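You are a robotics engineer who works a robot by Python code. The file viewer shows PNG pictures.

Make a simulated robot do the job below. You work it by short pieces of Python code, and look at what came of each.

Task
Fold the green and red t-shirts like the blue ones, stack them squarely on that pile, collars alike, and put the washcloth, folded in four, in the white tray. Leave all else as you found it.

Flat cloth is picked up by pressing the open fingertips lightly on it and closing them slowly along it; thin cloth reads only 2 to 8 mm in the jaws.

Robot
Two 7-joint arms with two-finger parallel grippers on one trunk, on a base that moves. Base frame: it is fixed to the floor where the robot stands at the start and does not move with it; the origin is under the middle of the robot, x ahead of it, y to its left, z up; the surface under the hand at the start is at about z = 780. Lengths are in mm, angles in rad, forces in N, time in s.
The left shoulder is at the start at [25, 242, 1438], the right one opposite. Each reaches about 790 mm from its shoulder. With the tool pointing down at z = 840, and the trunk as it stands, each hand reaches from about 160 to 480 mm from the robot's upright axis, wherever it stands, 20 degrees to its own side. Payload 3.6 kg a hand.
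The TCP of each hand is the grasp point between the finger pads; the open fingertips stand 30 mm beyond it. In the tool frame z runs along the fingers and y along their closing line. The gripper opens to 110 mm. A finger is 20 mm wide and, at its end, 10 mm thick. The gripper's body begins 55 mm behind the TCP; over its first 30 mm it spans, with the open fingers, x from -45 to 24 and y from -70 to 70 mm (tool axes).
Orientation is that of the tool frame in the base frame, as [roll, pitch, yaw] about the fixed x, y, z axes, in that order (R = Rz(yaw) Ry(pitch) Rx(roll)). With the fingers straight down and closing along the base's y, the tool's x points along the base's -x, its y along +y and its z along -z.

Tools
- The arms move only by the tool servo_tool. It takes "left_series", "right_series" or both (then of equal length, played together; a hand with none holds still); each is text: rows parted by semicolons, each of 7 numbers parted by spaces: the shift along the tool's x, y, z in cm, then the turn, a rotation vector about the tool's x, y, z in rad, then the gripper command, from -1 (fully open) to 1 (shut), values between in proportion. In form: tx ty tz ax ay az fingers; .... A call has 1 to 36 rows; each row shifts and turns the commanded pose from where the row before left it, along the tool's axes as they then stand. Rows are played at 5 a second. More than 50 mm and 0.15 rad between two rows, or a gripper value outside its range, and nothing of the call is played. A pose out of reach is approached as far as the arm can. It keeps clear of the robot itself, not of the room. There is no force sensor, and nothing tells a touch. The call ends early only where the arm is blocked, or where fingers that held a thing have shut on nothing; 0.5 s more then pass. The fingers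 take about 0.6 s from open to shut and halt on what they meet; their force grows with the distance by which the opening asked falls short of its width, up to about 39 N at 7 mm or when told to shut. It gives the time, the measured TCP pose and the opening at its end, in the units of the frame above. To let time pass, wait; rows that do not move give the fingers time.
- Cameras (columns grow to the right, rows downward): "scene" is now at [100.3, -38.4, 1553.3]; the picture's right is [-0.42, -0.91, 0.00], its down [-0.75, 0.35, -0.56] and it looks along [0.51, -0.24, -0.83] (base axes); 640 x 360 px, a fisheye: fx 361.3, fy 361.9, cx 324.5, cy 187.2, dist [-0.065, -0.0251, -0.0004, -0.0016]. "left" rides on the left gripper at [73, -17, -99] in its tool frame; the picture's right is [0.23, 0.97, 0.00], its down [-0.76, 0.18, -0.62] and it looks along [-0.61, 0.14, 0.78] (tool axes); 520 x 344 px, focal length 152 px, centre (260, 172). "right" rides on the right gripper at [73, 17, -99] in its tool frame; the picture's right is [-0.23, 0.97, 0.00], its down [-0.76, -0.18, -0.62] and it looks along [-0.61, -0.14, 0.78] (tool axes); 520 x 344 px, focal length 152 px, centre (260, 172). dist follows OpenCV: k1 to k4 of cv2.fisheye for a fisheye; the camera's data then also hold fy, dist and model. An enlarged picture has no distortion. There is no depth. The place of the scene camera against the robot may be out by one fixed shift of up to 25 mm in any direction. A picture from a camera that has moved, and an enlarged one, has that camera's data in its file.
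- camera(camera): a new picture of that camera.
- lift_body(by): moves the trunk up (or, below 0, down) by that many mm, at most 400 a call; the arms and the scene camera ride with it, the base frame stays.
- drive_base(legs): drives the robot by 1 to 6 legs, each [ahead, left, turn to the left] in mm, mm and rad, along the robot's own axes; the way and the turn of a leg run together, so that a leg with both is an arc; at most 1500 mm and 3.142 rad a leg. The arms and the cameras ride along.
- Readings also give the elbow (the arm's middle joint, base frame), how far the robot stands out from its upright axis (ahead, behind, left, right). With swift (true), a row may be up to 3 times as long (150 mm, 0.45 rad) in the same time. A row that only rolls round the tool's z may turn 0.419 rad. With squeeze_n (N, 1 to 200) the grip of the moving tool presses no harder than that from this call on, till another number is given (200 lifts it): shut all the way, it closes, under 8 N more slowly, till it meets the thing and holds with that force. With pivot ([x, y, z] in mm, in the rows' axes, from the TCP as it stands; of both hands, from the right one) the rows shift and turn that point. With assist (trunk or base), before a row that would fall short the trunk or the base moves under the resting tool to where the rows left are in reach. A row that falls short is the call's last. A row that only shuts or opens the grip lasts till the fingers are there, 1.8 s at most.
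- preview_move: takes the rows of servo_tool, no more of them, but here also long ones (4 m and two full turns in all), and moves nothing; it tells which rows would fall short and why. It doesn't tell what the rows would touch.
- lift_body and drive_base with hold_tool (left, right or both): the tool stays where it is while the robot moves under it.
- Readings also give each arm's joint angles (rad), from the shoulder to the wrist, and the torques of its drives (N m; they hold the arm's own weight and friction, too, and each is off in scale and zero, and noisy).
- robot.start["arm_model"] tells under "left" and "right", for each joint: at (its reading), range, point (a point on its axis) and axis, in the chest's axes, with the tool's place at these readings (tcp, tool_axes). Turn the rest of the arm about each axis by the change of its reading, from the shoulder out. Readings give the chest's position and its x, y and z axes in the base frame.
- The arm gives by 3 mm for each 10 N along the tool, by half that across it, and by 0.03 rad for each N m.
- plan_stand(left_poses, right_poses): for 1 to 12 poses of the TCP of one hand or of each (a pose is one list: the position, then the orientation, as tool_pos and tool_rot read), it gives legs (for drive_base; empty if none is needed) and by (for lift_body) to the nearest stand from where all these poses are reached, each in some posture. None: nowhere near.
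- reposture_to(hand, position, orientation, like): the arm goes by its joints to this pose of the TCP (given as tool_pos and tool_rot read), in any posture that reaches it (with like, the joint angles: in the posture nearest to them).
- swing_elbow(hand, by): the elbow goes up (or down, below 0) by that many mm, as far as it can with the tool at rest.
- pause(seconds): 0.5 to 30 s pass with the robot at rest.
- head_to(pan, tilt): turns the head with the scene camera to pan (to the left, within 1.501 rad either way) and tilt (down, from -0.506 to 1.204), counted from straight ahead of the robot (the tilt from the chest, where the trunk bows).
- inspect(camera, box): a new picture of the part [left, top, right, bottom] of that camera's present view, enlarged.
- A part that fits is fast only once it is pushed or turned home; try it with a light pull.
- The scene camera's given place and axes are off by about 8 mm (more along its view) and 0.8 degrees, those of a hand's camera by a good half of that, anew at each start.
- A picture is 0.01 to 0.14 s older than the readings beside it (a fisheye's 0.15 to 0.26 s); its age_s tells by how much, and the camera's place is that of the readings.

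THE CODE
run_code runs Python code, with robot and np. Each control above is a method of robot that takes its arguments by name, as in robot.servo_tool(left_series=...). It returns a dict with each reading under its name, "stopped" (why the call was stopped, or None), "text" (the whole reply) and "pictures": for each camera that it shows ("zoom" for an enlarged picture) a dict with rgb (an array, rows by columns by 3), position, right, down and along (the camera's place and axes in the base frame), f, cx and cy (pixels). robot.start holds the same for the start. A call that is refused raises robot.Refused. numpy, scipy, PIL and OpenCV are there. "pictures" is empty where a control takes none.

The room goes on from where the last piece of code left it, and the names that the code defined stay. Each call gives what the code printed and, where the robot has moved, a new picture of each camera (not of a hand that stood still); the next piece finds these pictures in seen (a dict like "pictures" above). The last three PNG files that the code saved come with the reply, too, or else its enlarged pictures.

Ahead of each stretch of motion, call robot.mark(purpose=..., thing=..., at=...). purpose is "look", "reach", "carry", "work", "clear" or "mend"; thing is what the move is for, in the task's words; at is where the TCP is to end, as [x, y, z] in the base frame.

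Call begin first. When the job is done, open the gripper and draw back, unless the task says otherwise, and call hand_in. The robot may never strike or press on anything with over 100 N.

Request:
begin()

```text
The code runs in /workdir/runs/start0.
time: 0.0
left_tool_pos: [392.8, 118.6, 987.6]
left_tool_rot: [3.14, -0.009, 3.14]
left_width: 109.9
left_joint angles: [0.239, -0.077, -0.312, 1.56, 0.822, -2.274, 1.141]
left_joint torques: [9.01, -2.23, -0.46, 5.78, 0.0, -0.08, 0.04]
left_elbow: [122.0, 208.9, 1141.9]
right_tool_pos: [460.4, -277.4, 1039.7]
right_tool_rot: [3.137, -0.006, 3.136]
right_width: 109.9
right_joint angles: [0.469, -0.141, 0.29, 1.473, 1.976, 2.4, 1.955]
right_joint torques: [9.0, 0.28, -1.63, 5.1, 0.07, 0.01, -0.07]
right_elbow: [187.1, -206.1, 1171.9]
trunk travel left (down, up): [-551.0, 212.0]
robot x, y, heading: [1.2, -0.3, -0.004]
stands out: [520.0, 270.0, 300.0, 350.0]
chest position: [5.8, 0.0, 1438.0]
chest axes: [[0.9999, 0.0, -0.0149], [0.0, 1.0, 0.0], [0.0149, 0.0, 0.9999]]
head pan, tilt: [-0.433, 0.972]
at 0 s; pictures: scene, right, left
```

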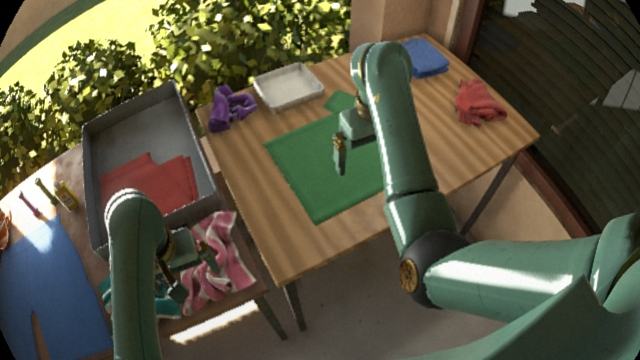

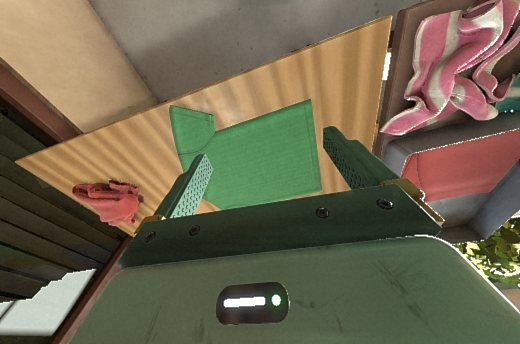

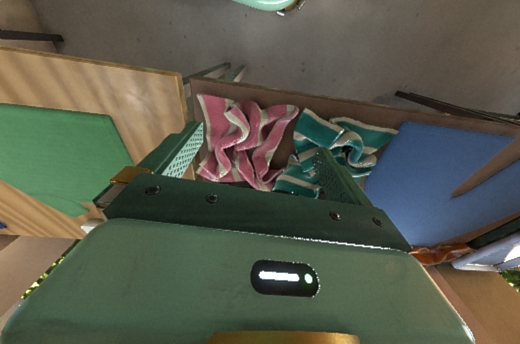

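```python
import numpy as np, cv2, os, json
from PIL import Image
print(os.getcwd())
s=robot.start
print([k for k in s.keys()])
for k,v in s['pictures'].items():
    print(k,{a:(b if a!='rgb' else b.shape) for a,b in v.items()})
print(json.dumps(s['arm_model'],default=lambda o:np.asarray(o).tolist()))
r=robot.inspect(camera='scene',box=[180,20,380,150])
Image.fromarray(r['pictures']['zoom']['rgb']).save('z1.png')
print({a:(b if a!='rgb' else b.shape) for a,b in r['pictures']['zoom'].items()})
r=robot.inspect(camera='scene',box=[380,20,560,150])
Image.fromarray(r['pictures']['zoom']['rgb']).save('z2.png')
r=robot.inspect(camera='scene',box=[0,70,280,350])
Image.fromarray(r['pictures']['zoom']['rgb']).save('z3.png')
print(r['text'])
```

```text
/workdir/runs/start0
['stopped', 'text', 'time', 'left_tool_pos', 'left_tool_rot', 'left_width', 'left_joint angles', 'left_joint torques', 'left_elbow', 'right_tool_pos', 'right_tool_rot', 'right_width', 'right_joint angles', 'right_joint torques', 'right_elbow', 'trunk travel left (down, up)', 'robot x, y, heading', 'stands out', 'chest position', 'chest axes', 'head pan, tilt', 'pictures', 'arm_model']
scene {'position': array([ 100.3,  -38.4, 1553.3]), 'right': array([-4.187e-01, -9.081e-01,  1.000e-04]), 'down': array([-0.7502,  0.3458, -0.5636]), 'along': array([ 0.5118, -0.236 , -0.8261]), 'f': 361.3, 'cx': 324.5, 'cy': 187.2, 'fy': 361.9, 'dist': array([-0.065 , -0.0251, -0.0004, -0.0016]), 'model': 'fisheye', 'age_s': 0.19, 'rgb': (360, 640, 3)}
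right {'position': array([ 386.7, -260. , 1138.9]), 'right': array([0.2338, 0.9723, 0.003 ]), 'down': array([ 0.7637, -0.1854,  0.6183]), 'along': array([ 0.6017, -0.1422, -0.7859]), 'f': 152.3, 'cx': 260.0, 'cy': 172.0, 'age_s': 0.13, 'rgb': (344, 520, 3)}
left {'position': array([ 320.9,  101.5, 1086.8]), 'right': array([-0.2236,  0.9747,  0.0026]), 'down': array([0.7678, 0.1745, 0.6164]), 'along': array([ 0.6004,  0.1399, -0.7875]), 'f': 152.3, 'cx': 260.0, 'cy': 172.0, 'age_s': 0.109, 'rgb': (344, 520, 3)}
{"left": {"at": [0.23981, -0.07662, -0.31224, 1.56067, 0.8217, -2.27364, 1.14179], "range": [[-1.15192, 2.96706], [-0.40143, 2.56563], [-2.56563, 2.56563], [0.03491, 2.51327], [-2.86234, 2.86234], [-2.86234, 2.86234], [-3.00197, 3.00197]], "point": [[19.5, 173.7, 0.2], [19.5, 241.8, 0.2], [41.7, 234.6, -90.4], [120.3, 209.0, -294.6], [211.8, 178.5, -300.9], [392.2, 118.4, -254.0], [392.5, 118.5, -309.0]], "axis": [[0.0, -1.0, 0.0], [0.9713, 0.0, 0.2378], [-0.2372, 0.0765, 0.9685], [-0.3156, -0.9489, -0.0023], [-0.9211, 0.307, -0.2393], [-0.7913, -0.3594, 0.4946], [-0.006, -0.0023, 1.0]], "slides": [false, false, false, false, false, false, false], "tcp": [393.3, 118.9, -444.0], "tool_axes": [[-1.0, 0.0024, -0.0059], [0.0023, 1.0, 0.0023], [0.006, 0.0023, -1.0]]}, "right": {"at": [0.47002, -0.14085, 0.28972, 1.47219, 1.97554, 2.39948, 1.95477], "range": [[-1.15192, 2.96706], [-0.40143, 2.56563], [-2.56563, 2.56563], [0.03491, 2.51327], [-2.86234, 2.86234], [-2.86234, 2.86234], [-3.00197, 3.00197]], "point": [[19.5, -173.6, 0.3], [19.5, -241.6, 0.3], [61.5, -228.5, -82.3], [184.9, -206.1, -263.5], [279.5, -225.9, -261.7], [458.2, -278.3, -201.0], [458.7, -278.0, -256.0]], "axis": [[0.0, -1.0, 0.0], [-0.8914, 0.0, -0.4533], [0.4488, 0.1403, -0.8826], [-0.1937, -0.9488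, -0.2494], [0.9123, -0.2677, 0.3099], [0.8095, 0.3229, -0.4903], [0.0098, 0.006, -0.9999]], "slides": [false, false, false, false, false, false, false], "tcp": [460.1, -277.2, -391.0], "tool_axes": [[-0.9999, 0.0056, -0.0098], [0.0055, 1.0, 0.0061], [0.0098, 0.006, -0.9999]]}}
{'position': array([ 100.3,  -38.4, 1553.3]), 'right': array([-4.187e-01, -9.081e-01,  1.000e-04]), 'down': array([-0.7502,  0.3458, -0.5636]), 'along': array([ 0.5118, -0.236 , -0.8261]), 'f': 987.9, 'cx': 471.2, 'cy': 643.2, 'age_s': 0.19, 'rgb': (640, 640, 3)}
0.64 times; it has an f, cx and cy of its own
at 0 s; pictures: z1.png, z2.png, z3.png
```

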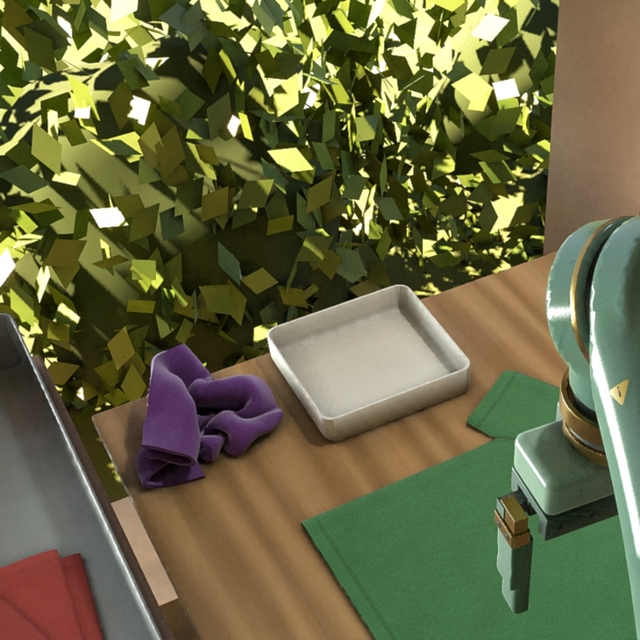

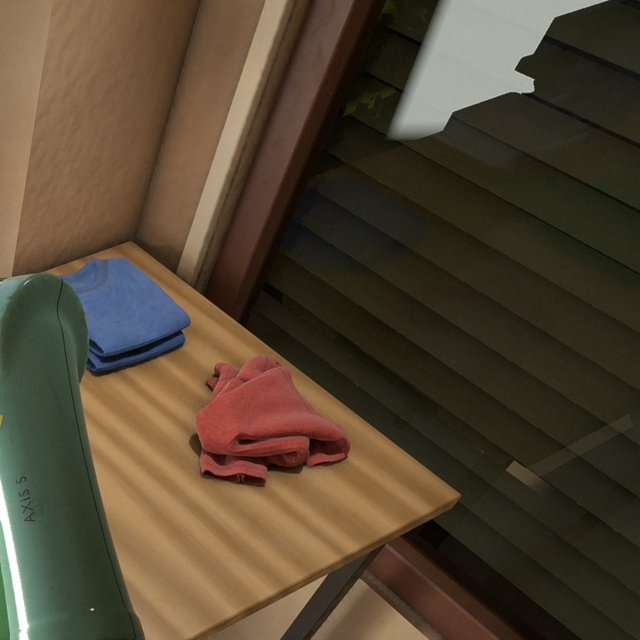

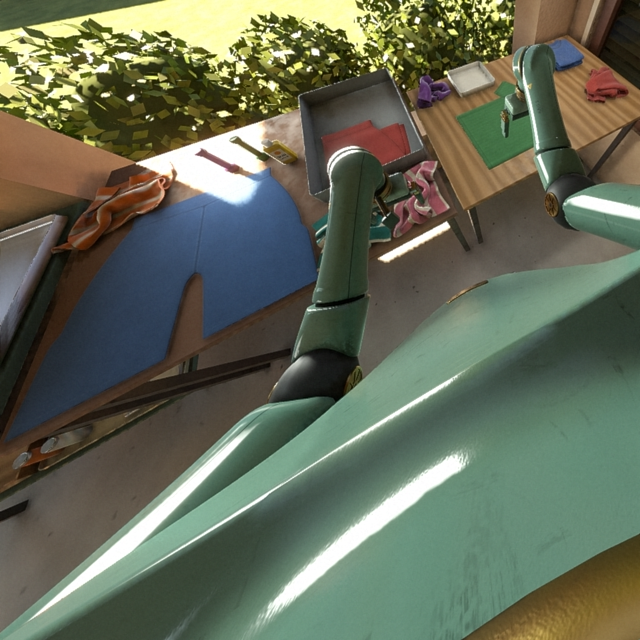

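```python
def cam_R(c): return np.array([c['right'],c['down'],c['along']],float)
def project(c,P):
    P=np.asarray(P,float); sh=P.shape[:-1]
    Q=(P.reshape(-1,3)-np.asarray(c['position']))@cam_R(c).T
    if c.get('model')=='fisheye':
        r=np.hypot(Q[:,0],Q[:,1]); th=np.arctan2(r,Q[:,2]); k=c['dist']
        thd=th*(1+k[0]*th**2+k[1]*th**4+k[2]*th**6+k[3]*th**8)
        u=c['cx']+c['f']*thd*Q[:,0]/np.maximum(r,1e-9); v=c['cy']+c['fy']*thd*Q[:,1]/np.maximum(r,1e-9)
        bad=th>1.25
    else:
        u=c['cx']+c['f']*Q[:,0]/Q[:,2]; v=c['cy']+c['f']*Q[:,1]/Q[:,2]; bad=Q[:,2]<=1
    u[bad]=-1e4; v[bad]=-1e4
    return np.stack([u,v],-1).reshape(sh+(2,))
def ray(c,uv):
    u,v=uv
    if c.get('model')=='fisheye':
        x=(u-c['cx'])/c['f']; y=(v-c['cy'])/c['fy']; thd=np.hypot(x,y); th=thd; k=c['dist']
        for _ in range(30):
            th=thd/(1+k[0]*th**2+k[1]*th**4+k[2]*th**6+k[3]*th**8)
        d=np.array([np.sin(th)*x/max(thd,1e-9),np.sin(th)*y/max(thd,1e-9),np.cos(th)])
    else:
        d=np.array([(u-c['cx'])/c['f'],(v-c['cy'])/c['f'],1.]); d/=np.linalg.norm(d)
    return d@cam_R(c)
def onz(c,uv,z=780):
    d=ray(c,uv); p=np.asarray(c['position'],float); return p+d*(z-p[2])/d[2]
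def tri(obs):
    A=np.zeros((3,3)); b=np.zeros(3)
    for c,uv in obs:
        d=ray(c,uv); M=np.eye(3)-np.outer(d,d); A+=M; b+=M@np.asarray(c['position'])
    P=np.linalg.solve(A,b)
    res=[np.linalg.norm(np.cross(ray(c,uv),P-np.asarray(c['position']))) for c,uv in obs]
    return P,res
def ortho(c,xr,yr,z=780,s=1.0,grid=50,name=None):
    # picture: up = +x, left = +y
    xs=np.arange(xr[1],xr[0],-1/s); ys=np.arange(yr[1],yr[0],-1/s)
    X,Y=np.meshgrid(xs,ys,indexing='ij')
    uv=project(c,np.stack([X,Y,np.full_like(X,z)],-1)).astype(np.float32)
    im=cv2.remap(np.ascontiguousarray(c['rgb']),uv[...,0],uv[...,1],cv2.INTER_CUBIC)
    if grid:
        ov=im.copy()
        for x in range(int(np.ceil(xr[0]/grid))*grid,int(xr[1]),grid):
            r=int(round((xr[1]-x)*s)); cv2.line(ov,(0,r),(im.shape[1],r),(255,255,255),1)
        for y in range(int(np.ceil(yr[0]/grid))*grid,int(yr[1]),grid):
            q=int(round((yr[1]-y)*s)); cv2.line(ov,(q,0),(q,im.shape[0]),(255,255,255),1)
        im=cv2.addWeighted(ov,0.3,im,0.7,0)
        for x in range(int(np.ceil(xr[0]/grid))*grid,int(xr[1]),grid):
            r=int(round((xr[1]-x)*s)); cv2.putText(im,str(x),(2,r-2),0,0.38,(255,255,0),1)
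        for y in range(int(np.ceil(yr[0]/grid))*grid,int(yr[1]),grid):
            q=int(round((yr[1]-y)*s)); cv2.putText(im,str(y),(q+1,12),0,0.35,(255,255,0),1)
    if name: Image.fromarray(im).save(name)
    return im
def zoom(cam,box,name=None):
    r=robot.inspect(camera=cam,box=[int(b) for b in box]); z=r['pictures']['zoom']
    if name: Image.fromarray(z['rgb']).save(name)
    return z
S0=robot.start['pictures']
ortho(S0['scene'],(150,1050),(-1150,100),s=1.0,name='o1.png')
zoom('scene',[90,140,270,320],'z1.png')
zb=zoom('scene',[395,25,465,95],'z2.png')
```

```text
at 0 s; pictures: o1.png, z1.png, z2.png
```

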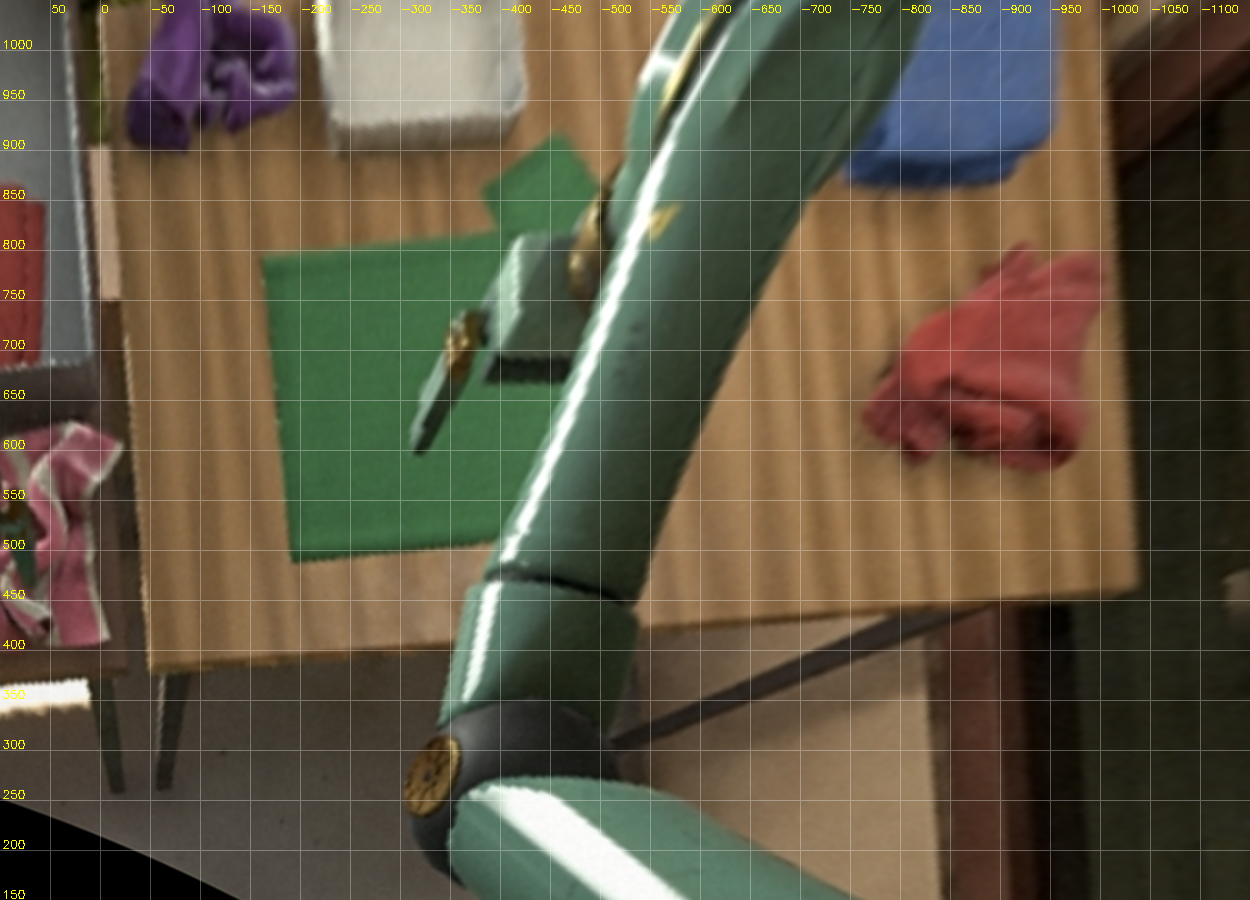

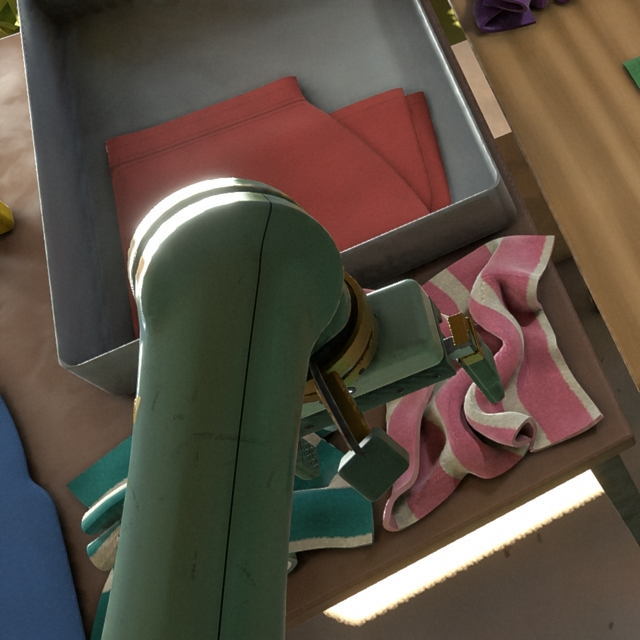

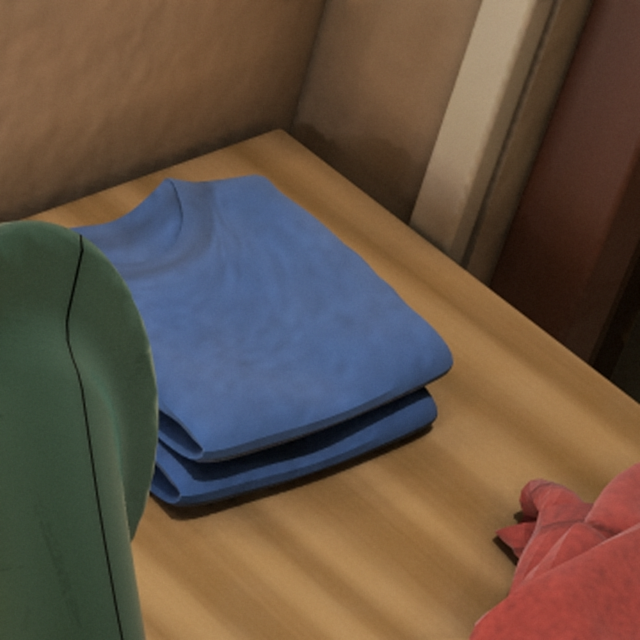

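```python
zr=zoom('right',[150,80,340,230],'z1.png')
zoom('right',[60,165,150,240],'z2.png')
zp=zoom('scene',[200,78,265,140],'z3.png')
```

```text
at 0 s; pictures: z1.png, z2.png, z3.png
```

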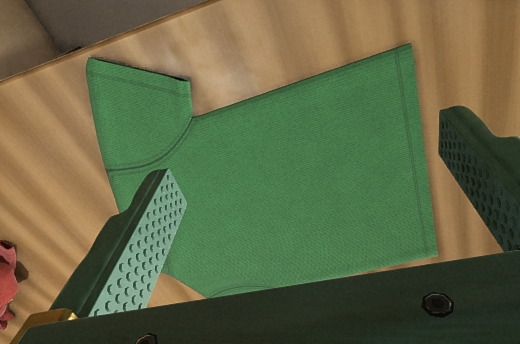

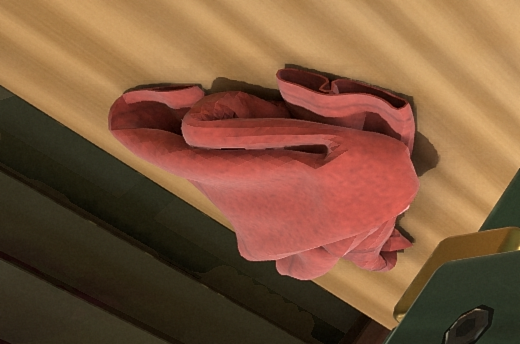

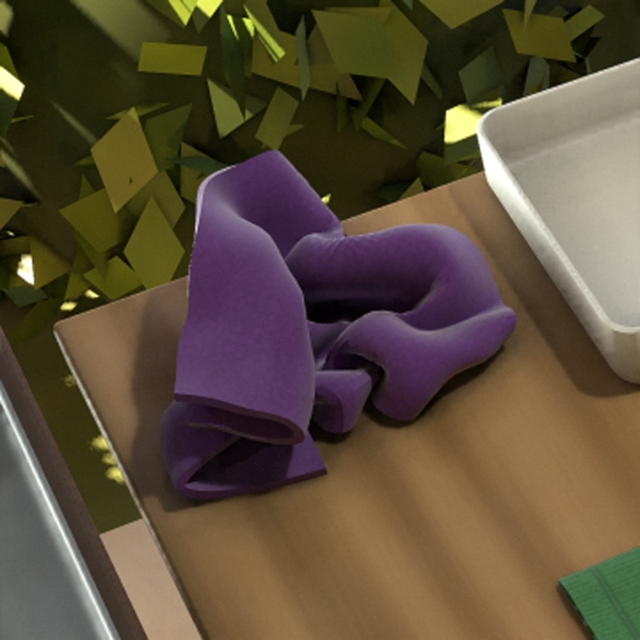

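```python
ortho(S0['right'],(300,1000),(-1150,100),s=1.0,name='o1.png')
ortho(S0['scene'],(700,1300),(-1150,100),s=1.0,name='o2.png')
zoom('left',[180,80,410,210],'z1.png')
pi=np.pi
for P in [[500,-200,810],[800,-200,810],[950,-320,820],[1050,-850,850]]:
    try:
        r=robot.plan_stand(right_poses=[P+[pi,0,pi]])
        print(P,r['text'])
    except Exception as e: print(P,e)
```

```text
[500, -200, 810] legs: []
by: -300.0
[800, -200, 810] legs: [[150.0, -75.0, 0.0], [0.0, 0.0, 0.262]]
by: -400.0
[950, -320, 820] legs: [[225.0, -300.0, 0.0], [0.0, 0.0, 1.047]]
by: -400.0
[1050, -850, 850] legs: [[300.0, -750.0, 0.0], [0.0, 0.0, 1.047]]
by: -300.0
at 0 s; pictures: scene, o1.png, o2.png, z1.png
```

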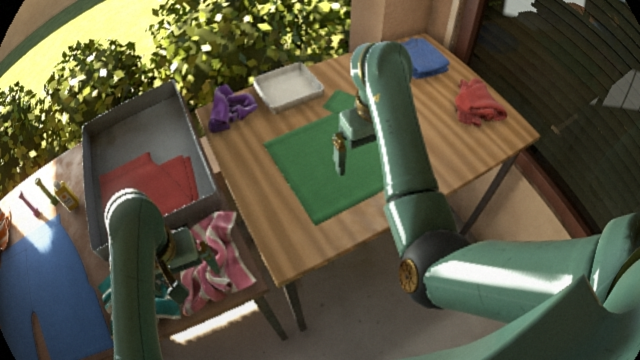

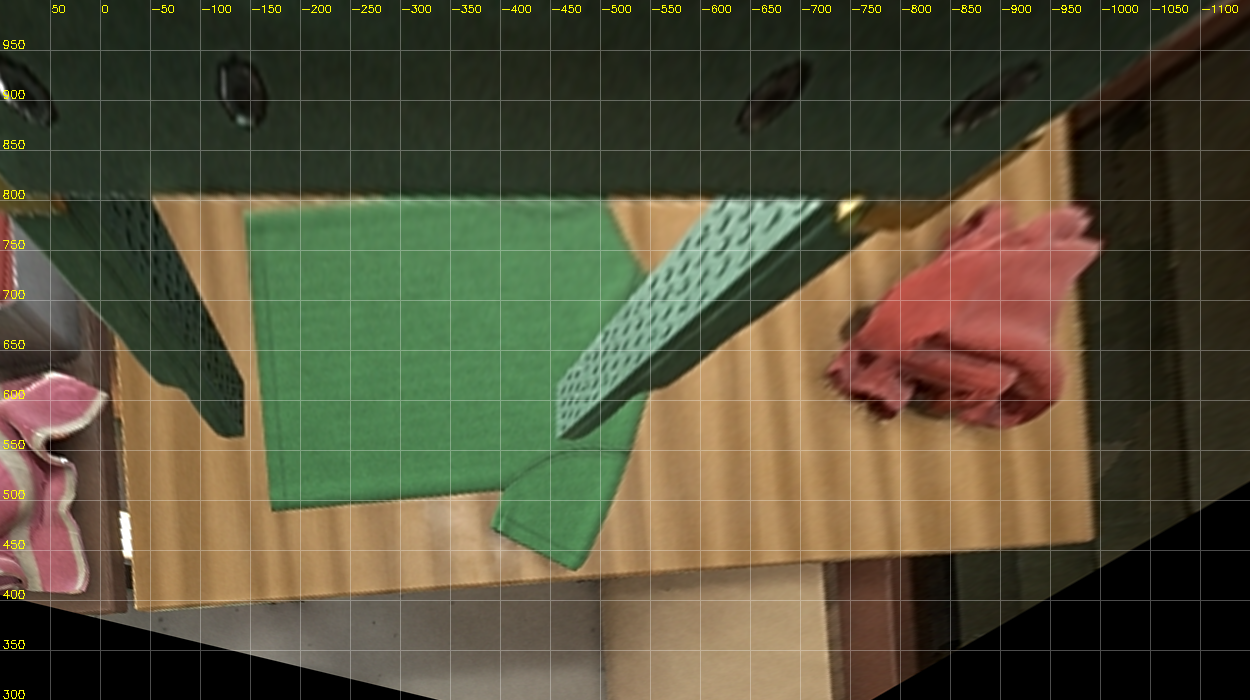

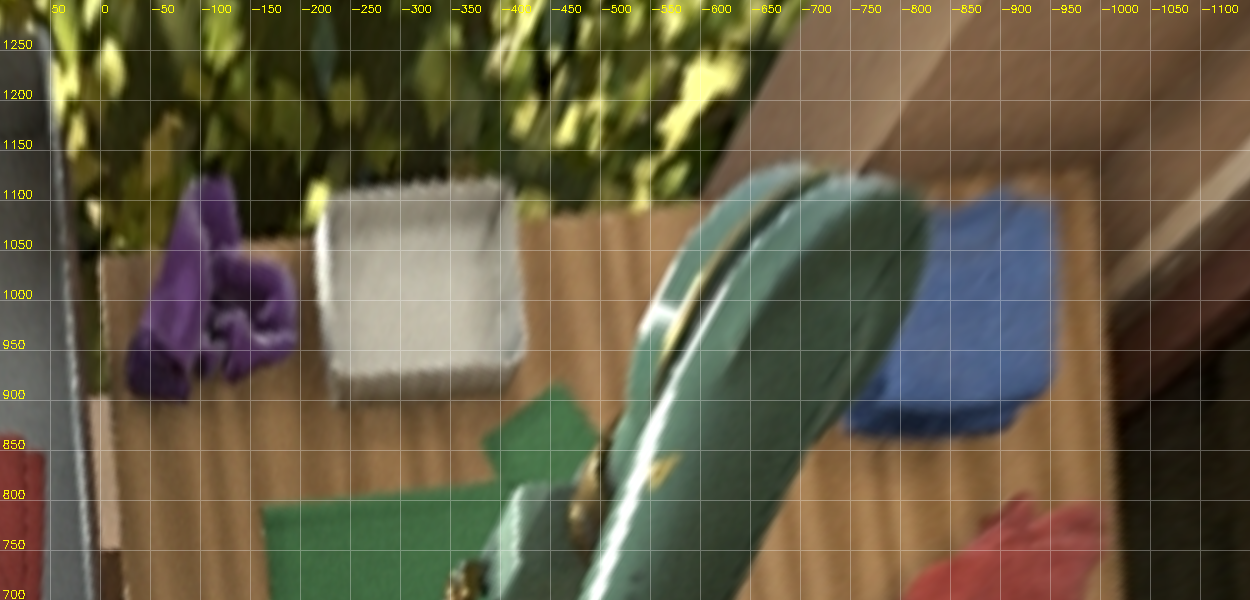

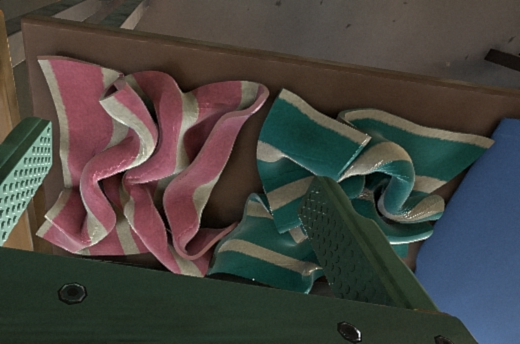

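```python
for x in [700,800,900,1000,1050,1100,1150,1200,1300,1500]:
    r=robot.plan_stand(right_poses=[[x,-600,815,pi,0,pi]],left_poses=[[x,-300,815,pi,0,pi]])
    print(x,r['text'].replace('\n',' '))
for x in [1000,1050,1100,1150,1200,1300,1500]:
    r=robot.plan_stand(right_poses=[[x,-500,815,pi,0,pi]])
    print('one',x,r['text'].replace('\n',' '))
print(onz(S0['left'],(265,12),100),onz(S0['left'],(265,12),250))
zoom('left',[200,0,330,60],'z1.png')
r=robot.preview_move(right_series='-20 0 20 0 0 0 -1'); print(r['text'])
```

```text
700 legs: [[225.0, -300.0, 0.0]] by: -300.0
800 legs: [[300.0, -375.0, 0.0]] by: -300.0
900 legs: [[300.0, -450.0, 0.0]] by: -300.0
1000 legs: None by: None
1050 legs: None by: None
1100 legs: None by: None
1150 legs: None by: None
1200 legs: None by: None
1300 legs: None by: None
1500 legs: None by: None
one 1000 legs: [[300.0, -375.0, 0.0], [0.0, 0.0, 1.047]] by: -300.0
one 1050 legs: [[300.0, -450.0, 0.0], [0.0, 0.0, 1.047]] by: -300.0
one 1100 legs: [[300.0, -375.0, 0.0], [0.0, 0.0, 1.047]] by: -300.0
one 1150 legs: None by: None
one 1200 legs: None by: None
one 1300 legs: None by: None
one 1500 legs: None by: None
[174.04045844  93.64464806 100.        ] [196.36406123  94.8387125  250.        ]
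right hand would fall short: row 1 (row 1: the arm is stretched; short by 158.0 mm and 0.0 rad; the last pose is in reach with the trunk moved by -350.0 mm; with assist the robot looks for a place from which the rows are in reach)
at 0 s; pictures: scene, z1.png
```

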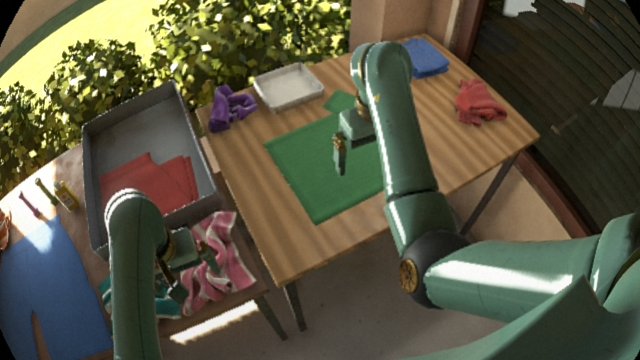

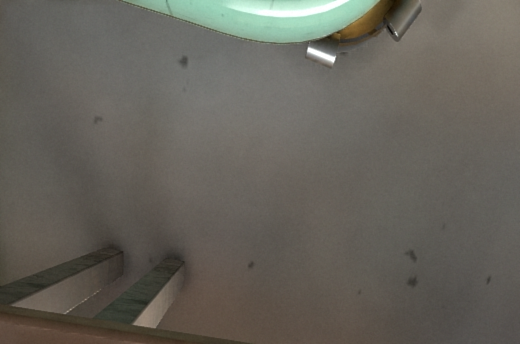

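```python
from scipy.spatial.transform import Rotation as Rot, Slerp
from scipy.optimize import least_squares
AM=robot.start['arm_model']
def rotm(a,t):
    a=np.asarray(a,float); a=a/np.linalg.norm(a); K=np.array([[0,-a[2],a[1]],[a[2],0,-a[0]],[-a[1],a[0],0]])
    return np.eye(3)+np.sin(t)*K+(1-np.cos(t))*K@K
MOD={h:dict(at=np.array(AM[h]['at']),pt=np.array(AM[h]['point']),ax=np.array(AM[h]['axis']),rg=np.array(AM[h]['range']),tcp=np.array(AM[h]['tcp']),R=Rot.from_matrix(np.array(AM[h]['tool_axes']).T).as_matrix()) for h in ('left','right')}
def fk(h,q,full=False):
    m=MOD[h]; R=np.eye(3); t=np.zeros(3); P=[];A=[]
    for i in range(7):
        P.append(R@m['pt'][i]+t); A.append(R@m['ax'][i])
        Ri=rotm(m['ax'][i],q[i]-m['at'][i]); ti=m['pt'][i]-Ri@m['pt'][i]
        t=R@ti+t; R=R@Ri
    p=R@m['tcp']+t; Rt=R@m['R']
    return (p,Rt,np.array(P),np.array(A)) if full else (p,Rt)
def ik(h,p,R,q0,it=60):
    q=np.array(q0,float); rg=MOD[h]['rg']
    for _ in range(it):
        pp,RR,P,A=fk(h,q,True)
        e=np.r_[(p-pp)/200,Rot.from_matrix(R@RR.T).as_rotvec()]
        if np.linalg.norm(e)<1e-4: break
        J=np.r_[np.cross(A,pp-P).T/200,A.T]
        free=np.ones(7,bool)
        for k in range(3):
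            Jf=J*free; dq=Jf.T@np.linalg.solve(Jf@Jf.T+1e-3*np.eye(6),e)
            bad=((q+dq<rg[:,0]+0.03)&(dq<0))|((q+dq>rg[:,1]-0.03)&(dq>0))
            if not (bad&free).any(): break
            free&=~bad
        n=np.abs(dq).max(); q=np.clip(q+dq*min(1,0.3/max(n,1e-9)),rg[:,0]+0.03,rg[:,1]-0.03)
    pp,RR=fk(h,q)
    return q,np.linalg.norm(p-pp),np.linalg.norm(Rot.from_matrix(R@RR.T).as_rotvec())
RD=Rot.from_euler('xyz',[pi,0,pi]).as_matrix()
def Rz(a): return rotm([0,0,1],a)
def TR(yaw=0,lean=0,ldir=0):
    # fingers down, turned by yaw; then the finger tips lean by `lean` toward the horizontal direction ldir
    return rotm([np.sin(ldir),-np.cos(ldir),0],lean)@Rz(yaw)@RD
print(TR(0,0.5,0)[:,2])
for cz in (1188,1138,1088):
  print('chest',cz)
  for h,sy in (('left',1),('right',-1)):
    for yaw in (0,sy*-pi/2,sy*pi/2):
        out=[]
        for x in (180,220,260,300,400,500,560,600,640):
            q,ep,er=ik(h,np.array([x-6,sy*170,810-cz]),TR(yaw),MOD[h]['at'],150)
            out.append('%d:%s'%(x,'ok' if ep<1 else '%.0f'%ep))
        print(h,round(yaw,2),' '.join(out))
```

```text
[ 4.79425539e-01  1.22464680e-16 -8.77582562e-01]
chest 1188
left 0 180:150 220:137 260:ok 300:ok 400:ok 500:ok 560:ok 600:8 640:34
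left -1.57 180:180 220:163 260:ok 300:ok 400:ok 500:ok 560:ok 600:4 640:31
left 1.57 180:147 220:162 260:ok 300:ok 400:ok 500:ok 560:ok 600:4 640:41
right 0 180:178 220:162 260:17 300:19 400:ok 500:ok 560:ok 600:4 640:31
right 1.57 180:178 220:162 260:17 300:19 400:ok 500:ok 560:ok 600:7 640:31
right -1.57 180:258 220:250 260:189 300:179 400:125 500:117 560:116 600:130 640:151
chest 1138
left 0 180:189 220:190 260:172 300:38 400:39 500:ok 560:ok 600:ok 640:19
left -1.57 180:220 220:206 260:184 300:166 400:71 500:ok 560:ok 600:ok 640:25
left 1.57 180:214 220:205 260:184 300:38 400:39 500:ok 560:ok 600:ok 640:25
right 0 180:227 220:208 260:184 300:33 400:33 500:ok 560:ok 600:ok 640:23
right 1.57 180:228 220:220 260:183 300:33 400:33 500:ok 560:ok 600:ok 640:26
right -1.57 180:314 220:235 260:237 300:232 400:173 500:150 560:112 600:119 640:136
chest 1088
left 0 180:268 220:246 260:207 300:184 400:52 500:50 560:ok 600:ok 640:15
left -1.57 180:268 220:246 260:218 300:196 400:73 500:50 560:ok 600:ok 640:13
left 1.57 180:269 220:248 260:222 300:196 400:53 500:42 560:ok 600:ok 640:16
right 0 180:288 220:267 260:243 300:217 400:48 500:42 560:ok 600:ok 640:18
right 1.57 180:290 220:269 260:245 300:220 400:48 500:42 560:ok 600:ok 640:15
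right -1.57 180:233 220:307 260:307 300:274 400:258 500:104 560:116 600:115 640:127
at 0 s; pictures: none, as the robot has not moved
```

```python
rng=np.random.default_rng(0)
def ikall(h,p,R,n=12):
    rg=MOD[h]['rg']; sols=[]
    for k in range(n):
        q0=MOD[h]['at'].copy() if k==0 else np.r_[rng.uniform(0,1.5),rng.uniform(0,1.3),rng.uniform(-1.3,1.3),rng.uniform(0.5,2.2),rng.uniform(-2.5,2.5),np.sign(MOD[h]['at'][5])*rng.uniform(1,2.7),rng.uniform(-2.8,2.8)]
        q,ep,er=ik(h,p,R,q0,40)
        if ep<1 and er<0.01: sols.append(q)
    return sols
import time
t=time.time()
for cz in (1288,1208,1138):
  print('chest',cz)
  for h,sy in (('left',1),('right',-1)):
    out=[]
    for x in (180,240,300,400,500,560,600):
        s_=ikall(h,np.array([x-6,sy*170,810-cz]),TR(0),5)
        out.append('%d:%s'%(x,np.round(s_[0],1).tolist() if s_ else 'no'))
    print(h,'\n   '.join(out))
print(time.time()-t)
```

```text
chest 1288
left 180:[-0.4, 0.2, -0.4, 2.2, 0.7, -2.1, 1.1]
   240:[-0.3, 0.1, -0.3, 2.0, 0.8, -2.2, 1.1]
   300:[-0.1, 0.1, -0.3, 1.9, 0.8, -2.2, 1.1]
   400:[0.2, 0.1, -0.3, 1.5, 0.8, -2.1, 1.0]
   500:[0.6, 0.0, -0.4, 1.0, 0.8, -1.8, 0.8]
   560:no
   600:no
right 180:[-0.6, -0.3, -0.1, 2.2, 2.2, 1.9, 2.4]
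   240:[-0.3, -0.3, -0.1, 2.0, 2.2, 2.1, 2.4]
   300:[-0.1, -0.3, 0.0, 1.9, 2.1, 2.1, 2.3]
   400:[0.2, -0.2, 0.0, 1.5, 2.2, 2.1, 2.4]
   500:[0.6, -0.2, 0.2, 1.0, 2.2, 1.8, 2.5]
   560:no
   600:no
chest 1208
left 180:no
   240:[-0.3, -0.2, -0.2, 2.3, 0.9, -2.7, 1.1]
   300:[-0.1, -0.2, -0.1, 2.1, 1.0, -2.7, 1.2]
   400:[0.2, -0.1, -0.1, 1.7, 1.0, -2.6, 1.2]
   500:[0.6, -0.0, -0.2, 1.2, 0.9, -2.3, 1.0]
   560:[0.8, -0.0, -0.3, 0.8, 0.8, -1.9, 0.8]
   600:no
right 180:no
   240:[-0.2, -0.0, -0.3, 2.3, 1.9, 2.7, 2.2]
   300:[-0.1, -0.1, -0.2, 2.1, 1.8, 2.8, 2.0]
   400:[0.2, -0.3, 0.1, 1.7, 1.8, 2.5, 2.0]
   500:[0.6, -0.3, 0.2, 1.2, 2.0, 2.2, 2.3]
   560:[0.8, -0.3, 0.3, 0.8, 2.1, 1.9, 2.5]
   600:no
chest 1138
left 180:no
   240:no
   300:[0.8, 0.8, -1.2, 2.2, 1.7, -2.1, 2.0]
   400:no
   500:[0.6, -0.2, -0.0, 1.4, 1.0, -2.7, 1.2]
   560:[0.8, -0.1, -0.2, 1.0, 0.9, -2.3, 1.0]
   600:[1.1, -0.1, -0.3, 0.5, 0.8, -1.9, 0.8]
right 180:no
   240:[1.3, 0.8, -1.9, 2.4, -2.6, 1.7, -2.0]
   300:[1.2, 0.8, -1.7, 2.2, -2.5, 1.7, -2.2]
   400:no
   500:[0.6, -0.3, 0.1, 1.4, 1.8, 2.6, 2.0]
   560:[0.9, -0.3, 0.2, 1.0, 2.0, 2.3, 2.3]
   600:[1.1, -0.2, 0.3, 0.5, 2.1, 1.9, 2.5]
1.7106587886810303
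at 0 s; pictures: none, as the robot has not moved
```

```python
robot.mark(purpose='reach',thing='green t-shirt',at=[715,-625,1040])
r=robot.drive_base(legs=[[70,-385,0.078],[165,0,0]]); print(r['stopped'])
r=robot.head_to(pan=-0.12,tilt=1.05)
print(r['text']); ST=r
```

```text
None
time: 5.8
left_tool_pos: [632.6, -226.4, 988.0]
left_tool_rot: [3.14, -0.009, -3.068]
left_width: 109.9
left_joint angles: [0.239, -0.077, -0.311, 1.56, 0.822, -2.276, 1.141]
left_joint torques: [8.95, -2.5, -0.41, 5.9, -0.01, -0.09, 0.05]
left_elbow: [356.0, -156.9, 1141.9]
right_tool_pos: [729.9, -616.4, 1039.7]
right_tool_rot: [3.135, -0.005, -3.072]
right_width: 109.9
right_joint angles: [0.471, -0.141, 0.29, 1.471, 1.976, 2.4, 1.955]
right_joint torques: [9.7, 0.53, -1.63, 5.54, 0.01, -0.01, 0.07]
right_elbow: [451.9, -565.9, 1172.0]
trunk travel left (down, up): [-551.0, 212.0]
robot x, y, heading: [249.3, -370.4, 0.076]
stands out: [520.0, 320.0, 300.0, 350.0]
chest position: [255.6, -374.1, 1438.0]
chest axes: [[0.9971, 0.0753, -0.0148], [-0.0753, 0.9972, 0.0], [0.0147, 0.0011, 0.9999]]
head pan, tilt: [-0.124, 1.051]
at 6 s; pictures: scene, right, left
```

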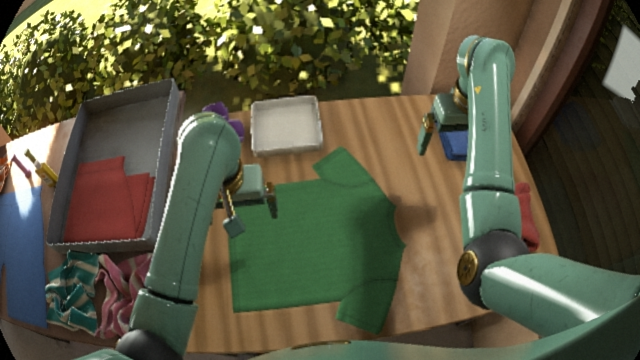

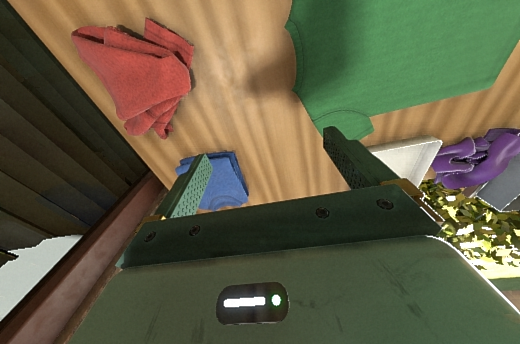

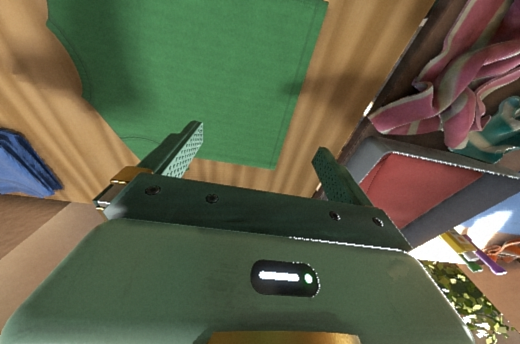

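```python
S1=dict(seen)
Z1={}
Z1['blue_r']=zoom('right',[168,140,268,215],'z1.png')
Z1['blue_l']=zoom('left',[0,120,90,205],'z2.png')
Z1['collar']=zoom('scene',[345,180,435,270],'z3.png')
```

```text
at 6 s; pictures: z1.png, z2.png, z3.png
```

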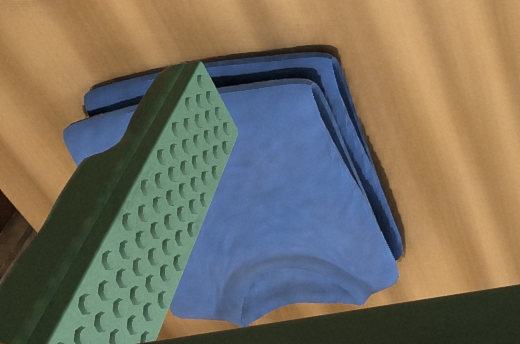

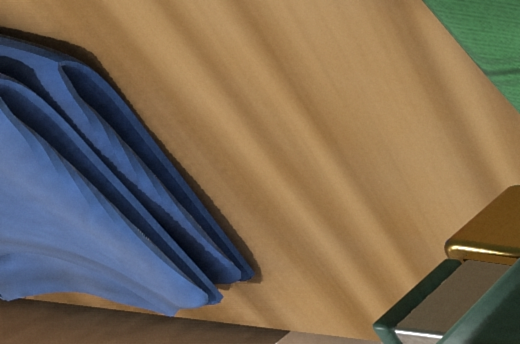

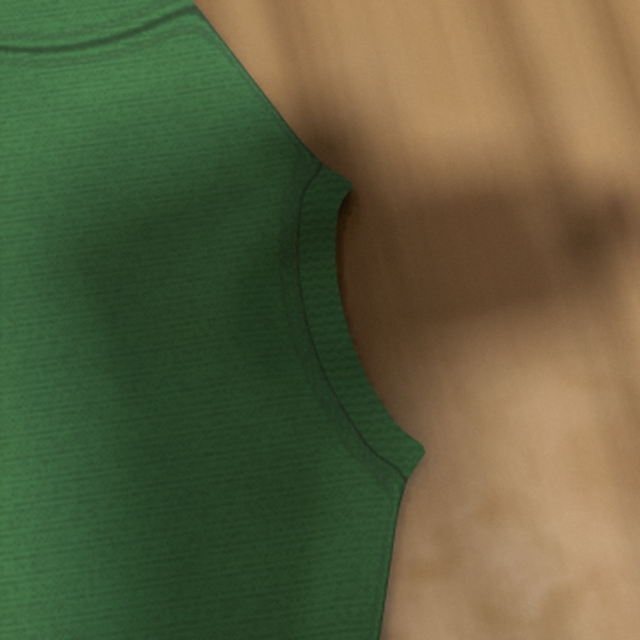

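```python
Z1['green']=zoom('scene',[222,135,422,340],'z1.png')
Z1['collar_r']=zoom('right',[250,0,400,150],'z2.png')
Z1['red_r']=zoom('right',[60,10,210,145],'z3.png')
```

```text
at 6 s; pictures: z1.png, z2.png, z3.png
```

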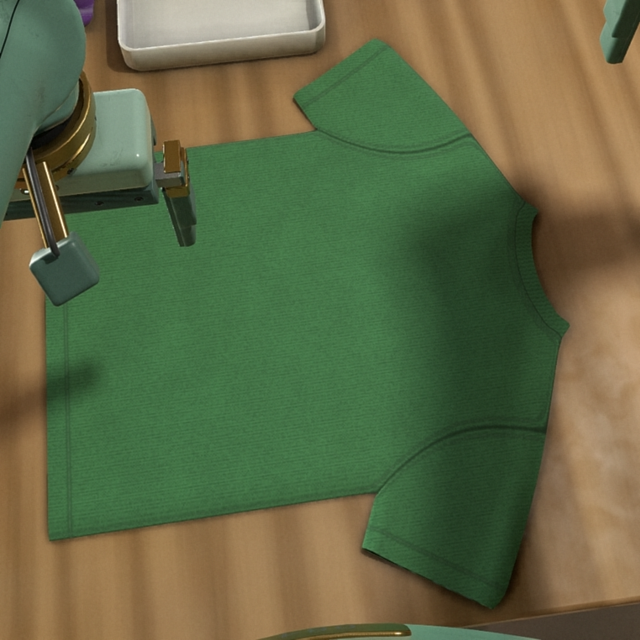

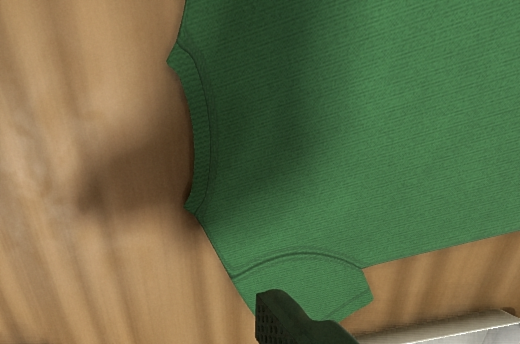

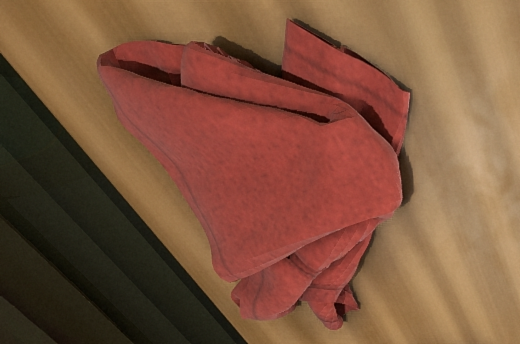

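```python
G=dict(nhem=(50,541),narm=(376,492),nsl=(362,547),nsu=(496,607),nsh=(547,431),ncol=(569,327),fcol=(538,211),fsh=(471,133),fsu=(377,38),fsl=(293,98),farm=(316,129))
Gr=dict(ncol=(167,62),fcol=(186,206),fsh=(232,278),farm=(363,268),fsl=(373,300))
for k in G:
    print(k,np.round(onz(Z1['green'],G[k],783)), (np.round(onz(Z1['collar_r'],Gr[k],783)),[np.round(a,1) for a in tri([(Z1['green'],G[k]),(Z1['collar_r'],Gr[k])])]) if k in Gr else '')
Z1['l1']=zoom('left',[30,10,190,170],'z1.png')
Z1['l2']=zoom('left',[215,0,385,180],'z2.png')
Z1['r2']=zoom('right',[400,20,520,200],'z3.png')
```

```text
nhem [ 482. -187.  783.] 
narm [ 505. -419.  783.] 
nsl [ 468. -407.  783.] 
nsu [ 425. -496.  783.] 
nsh [ 543. -549.  783.] 
ncol [ 623. -579.  783.] (array([ 629., -558.,  783.]), [array([ 623.3, -567.2,  800.1]), array([9.9, 9.9])])
fcol [ 724. -570.  783.] (array([ 727., -546.,  783.]), [array([ 713.4, -556.9,  819.4]), array([7.5, 7.5])])
fsh [ 802. -523.  783.] (array([ 801., -502.,  783.]), [array([ 781.9, -514.5,  822.9]), array([3., 3.])])
fsu [ 908. -449.  783.] 
fsl [ 846. -370.  783.] (array([ 850., -351.,  783.]), [array([ 833.7, -369.6,  806.9]), array([2.9, 2.9])])
farm [ 813. -389.  783.] (array([ 812., -371.,  783.]), [array([ 799.9, -388. ,  807.3]), array([1.6, 1.6])])
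at 6 s; pictures: z1.png, z2.png, z3.png
```

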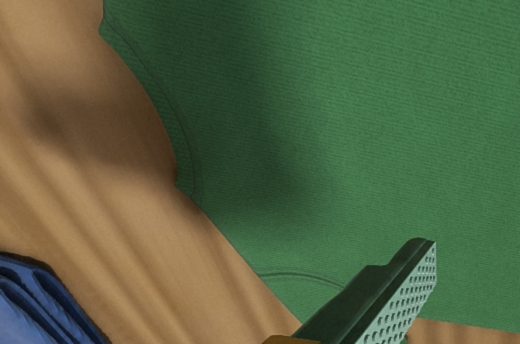

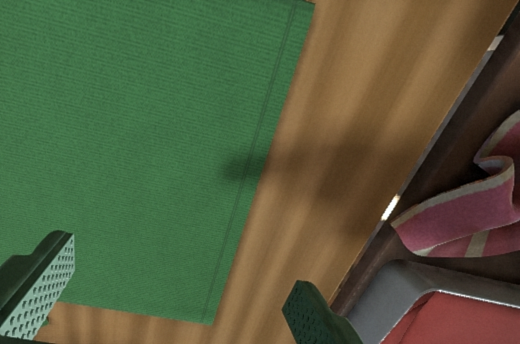

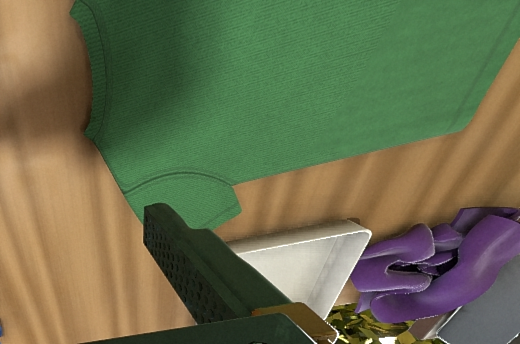

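```python
def pose(st,h): return np.array(st[h+'_tool_pos'],float),Rot.from_euler('xyz',st[h+'_tool_rot']).as_matrix()
def tips(st,h):
    p,R=pose(st,h); w=st[h+'_width']/2
    return np.array([p+R@np.array([sx*10,sy*w,30]) for sy in(-1,1) for sx in (-1,1)])
def overlay(c,P,name,col=(255,0,255),lab=True):
    im=c['rgb'].copy()
    for i,uv in enumerate(project(c,np.array(P))):
        if abs(uv[0])<3000 and abs(uv[1])<3000:
            cv2.circle(im,(int(round(uv[0])),int(round(uv[1]))),3,col,1)
            if lab: cv2.putText(im,str(i),(int(uv[0])+4,int(uv[1])-4),0,0.4,col,1)
    if name: Image.fromarray(im).save(name)
    return im
Z1['fl']=zoom('left',[170,100,350,200]); Z1['fr']=zoom('right',[170,100,350,200])
a=overlay(Z1['fl'],tips(ST,'left'),None); b=overlay(Z1['fr'],tips(ST,'right'),None)
Image.fromarray(np.vstack([a,b])).resize((1040,1376),Image.LANCZOS).save('z1.png')
Z1['sl']=zoom('scene',[240,170,300,230]); Z1['sr']=zoom('scene',[395,105,455,165])
a=overlay(Z1['sl'],tips(ST,'left'),None); b=overlay(Z1['sr'],tips(ST,'right'),None)
Image.fromarray(np.hstack([a,b])).save('z2.png')
```

```text
at 6 s; pictures: z1.png, z2.png
```

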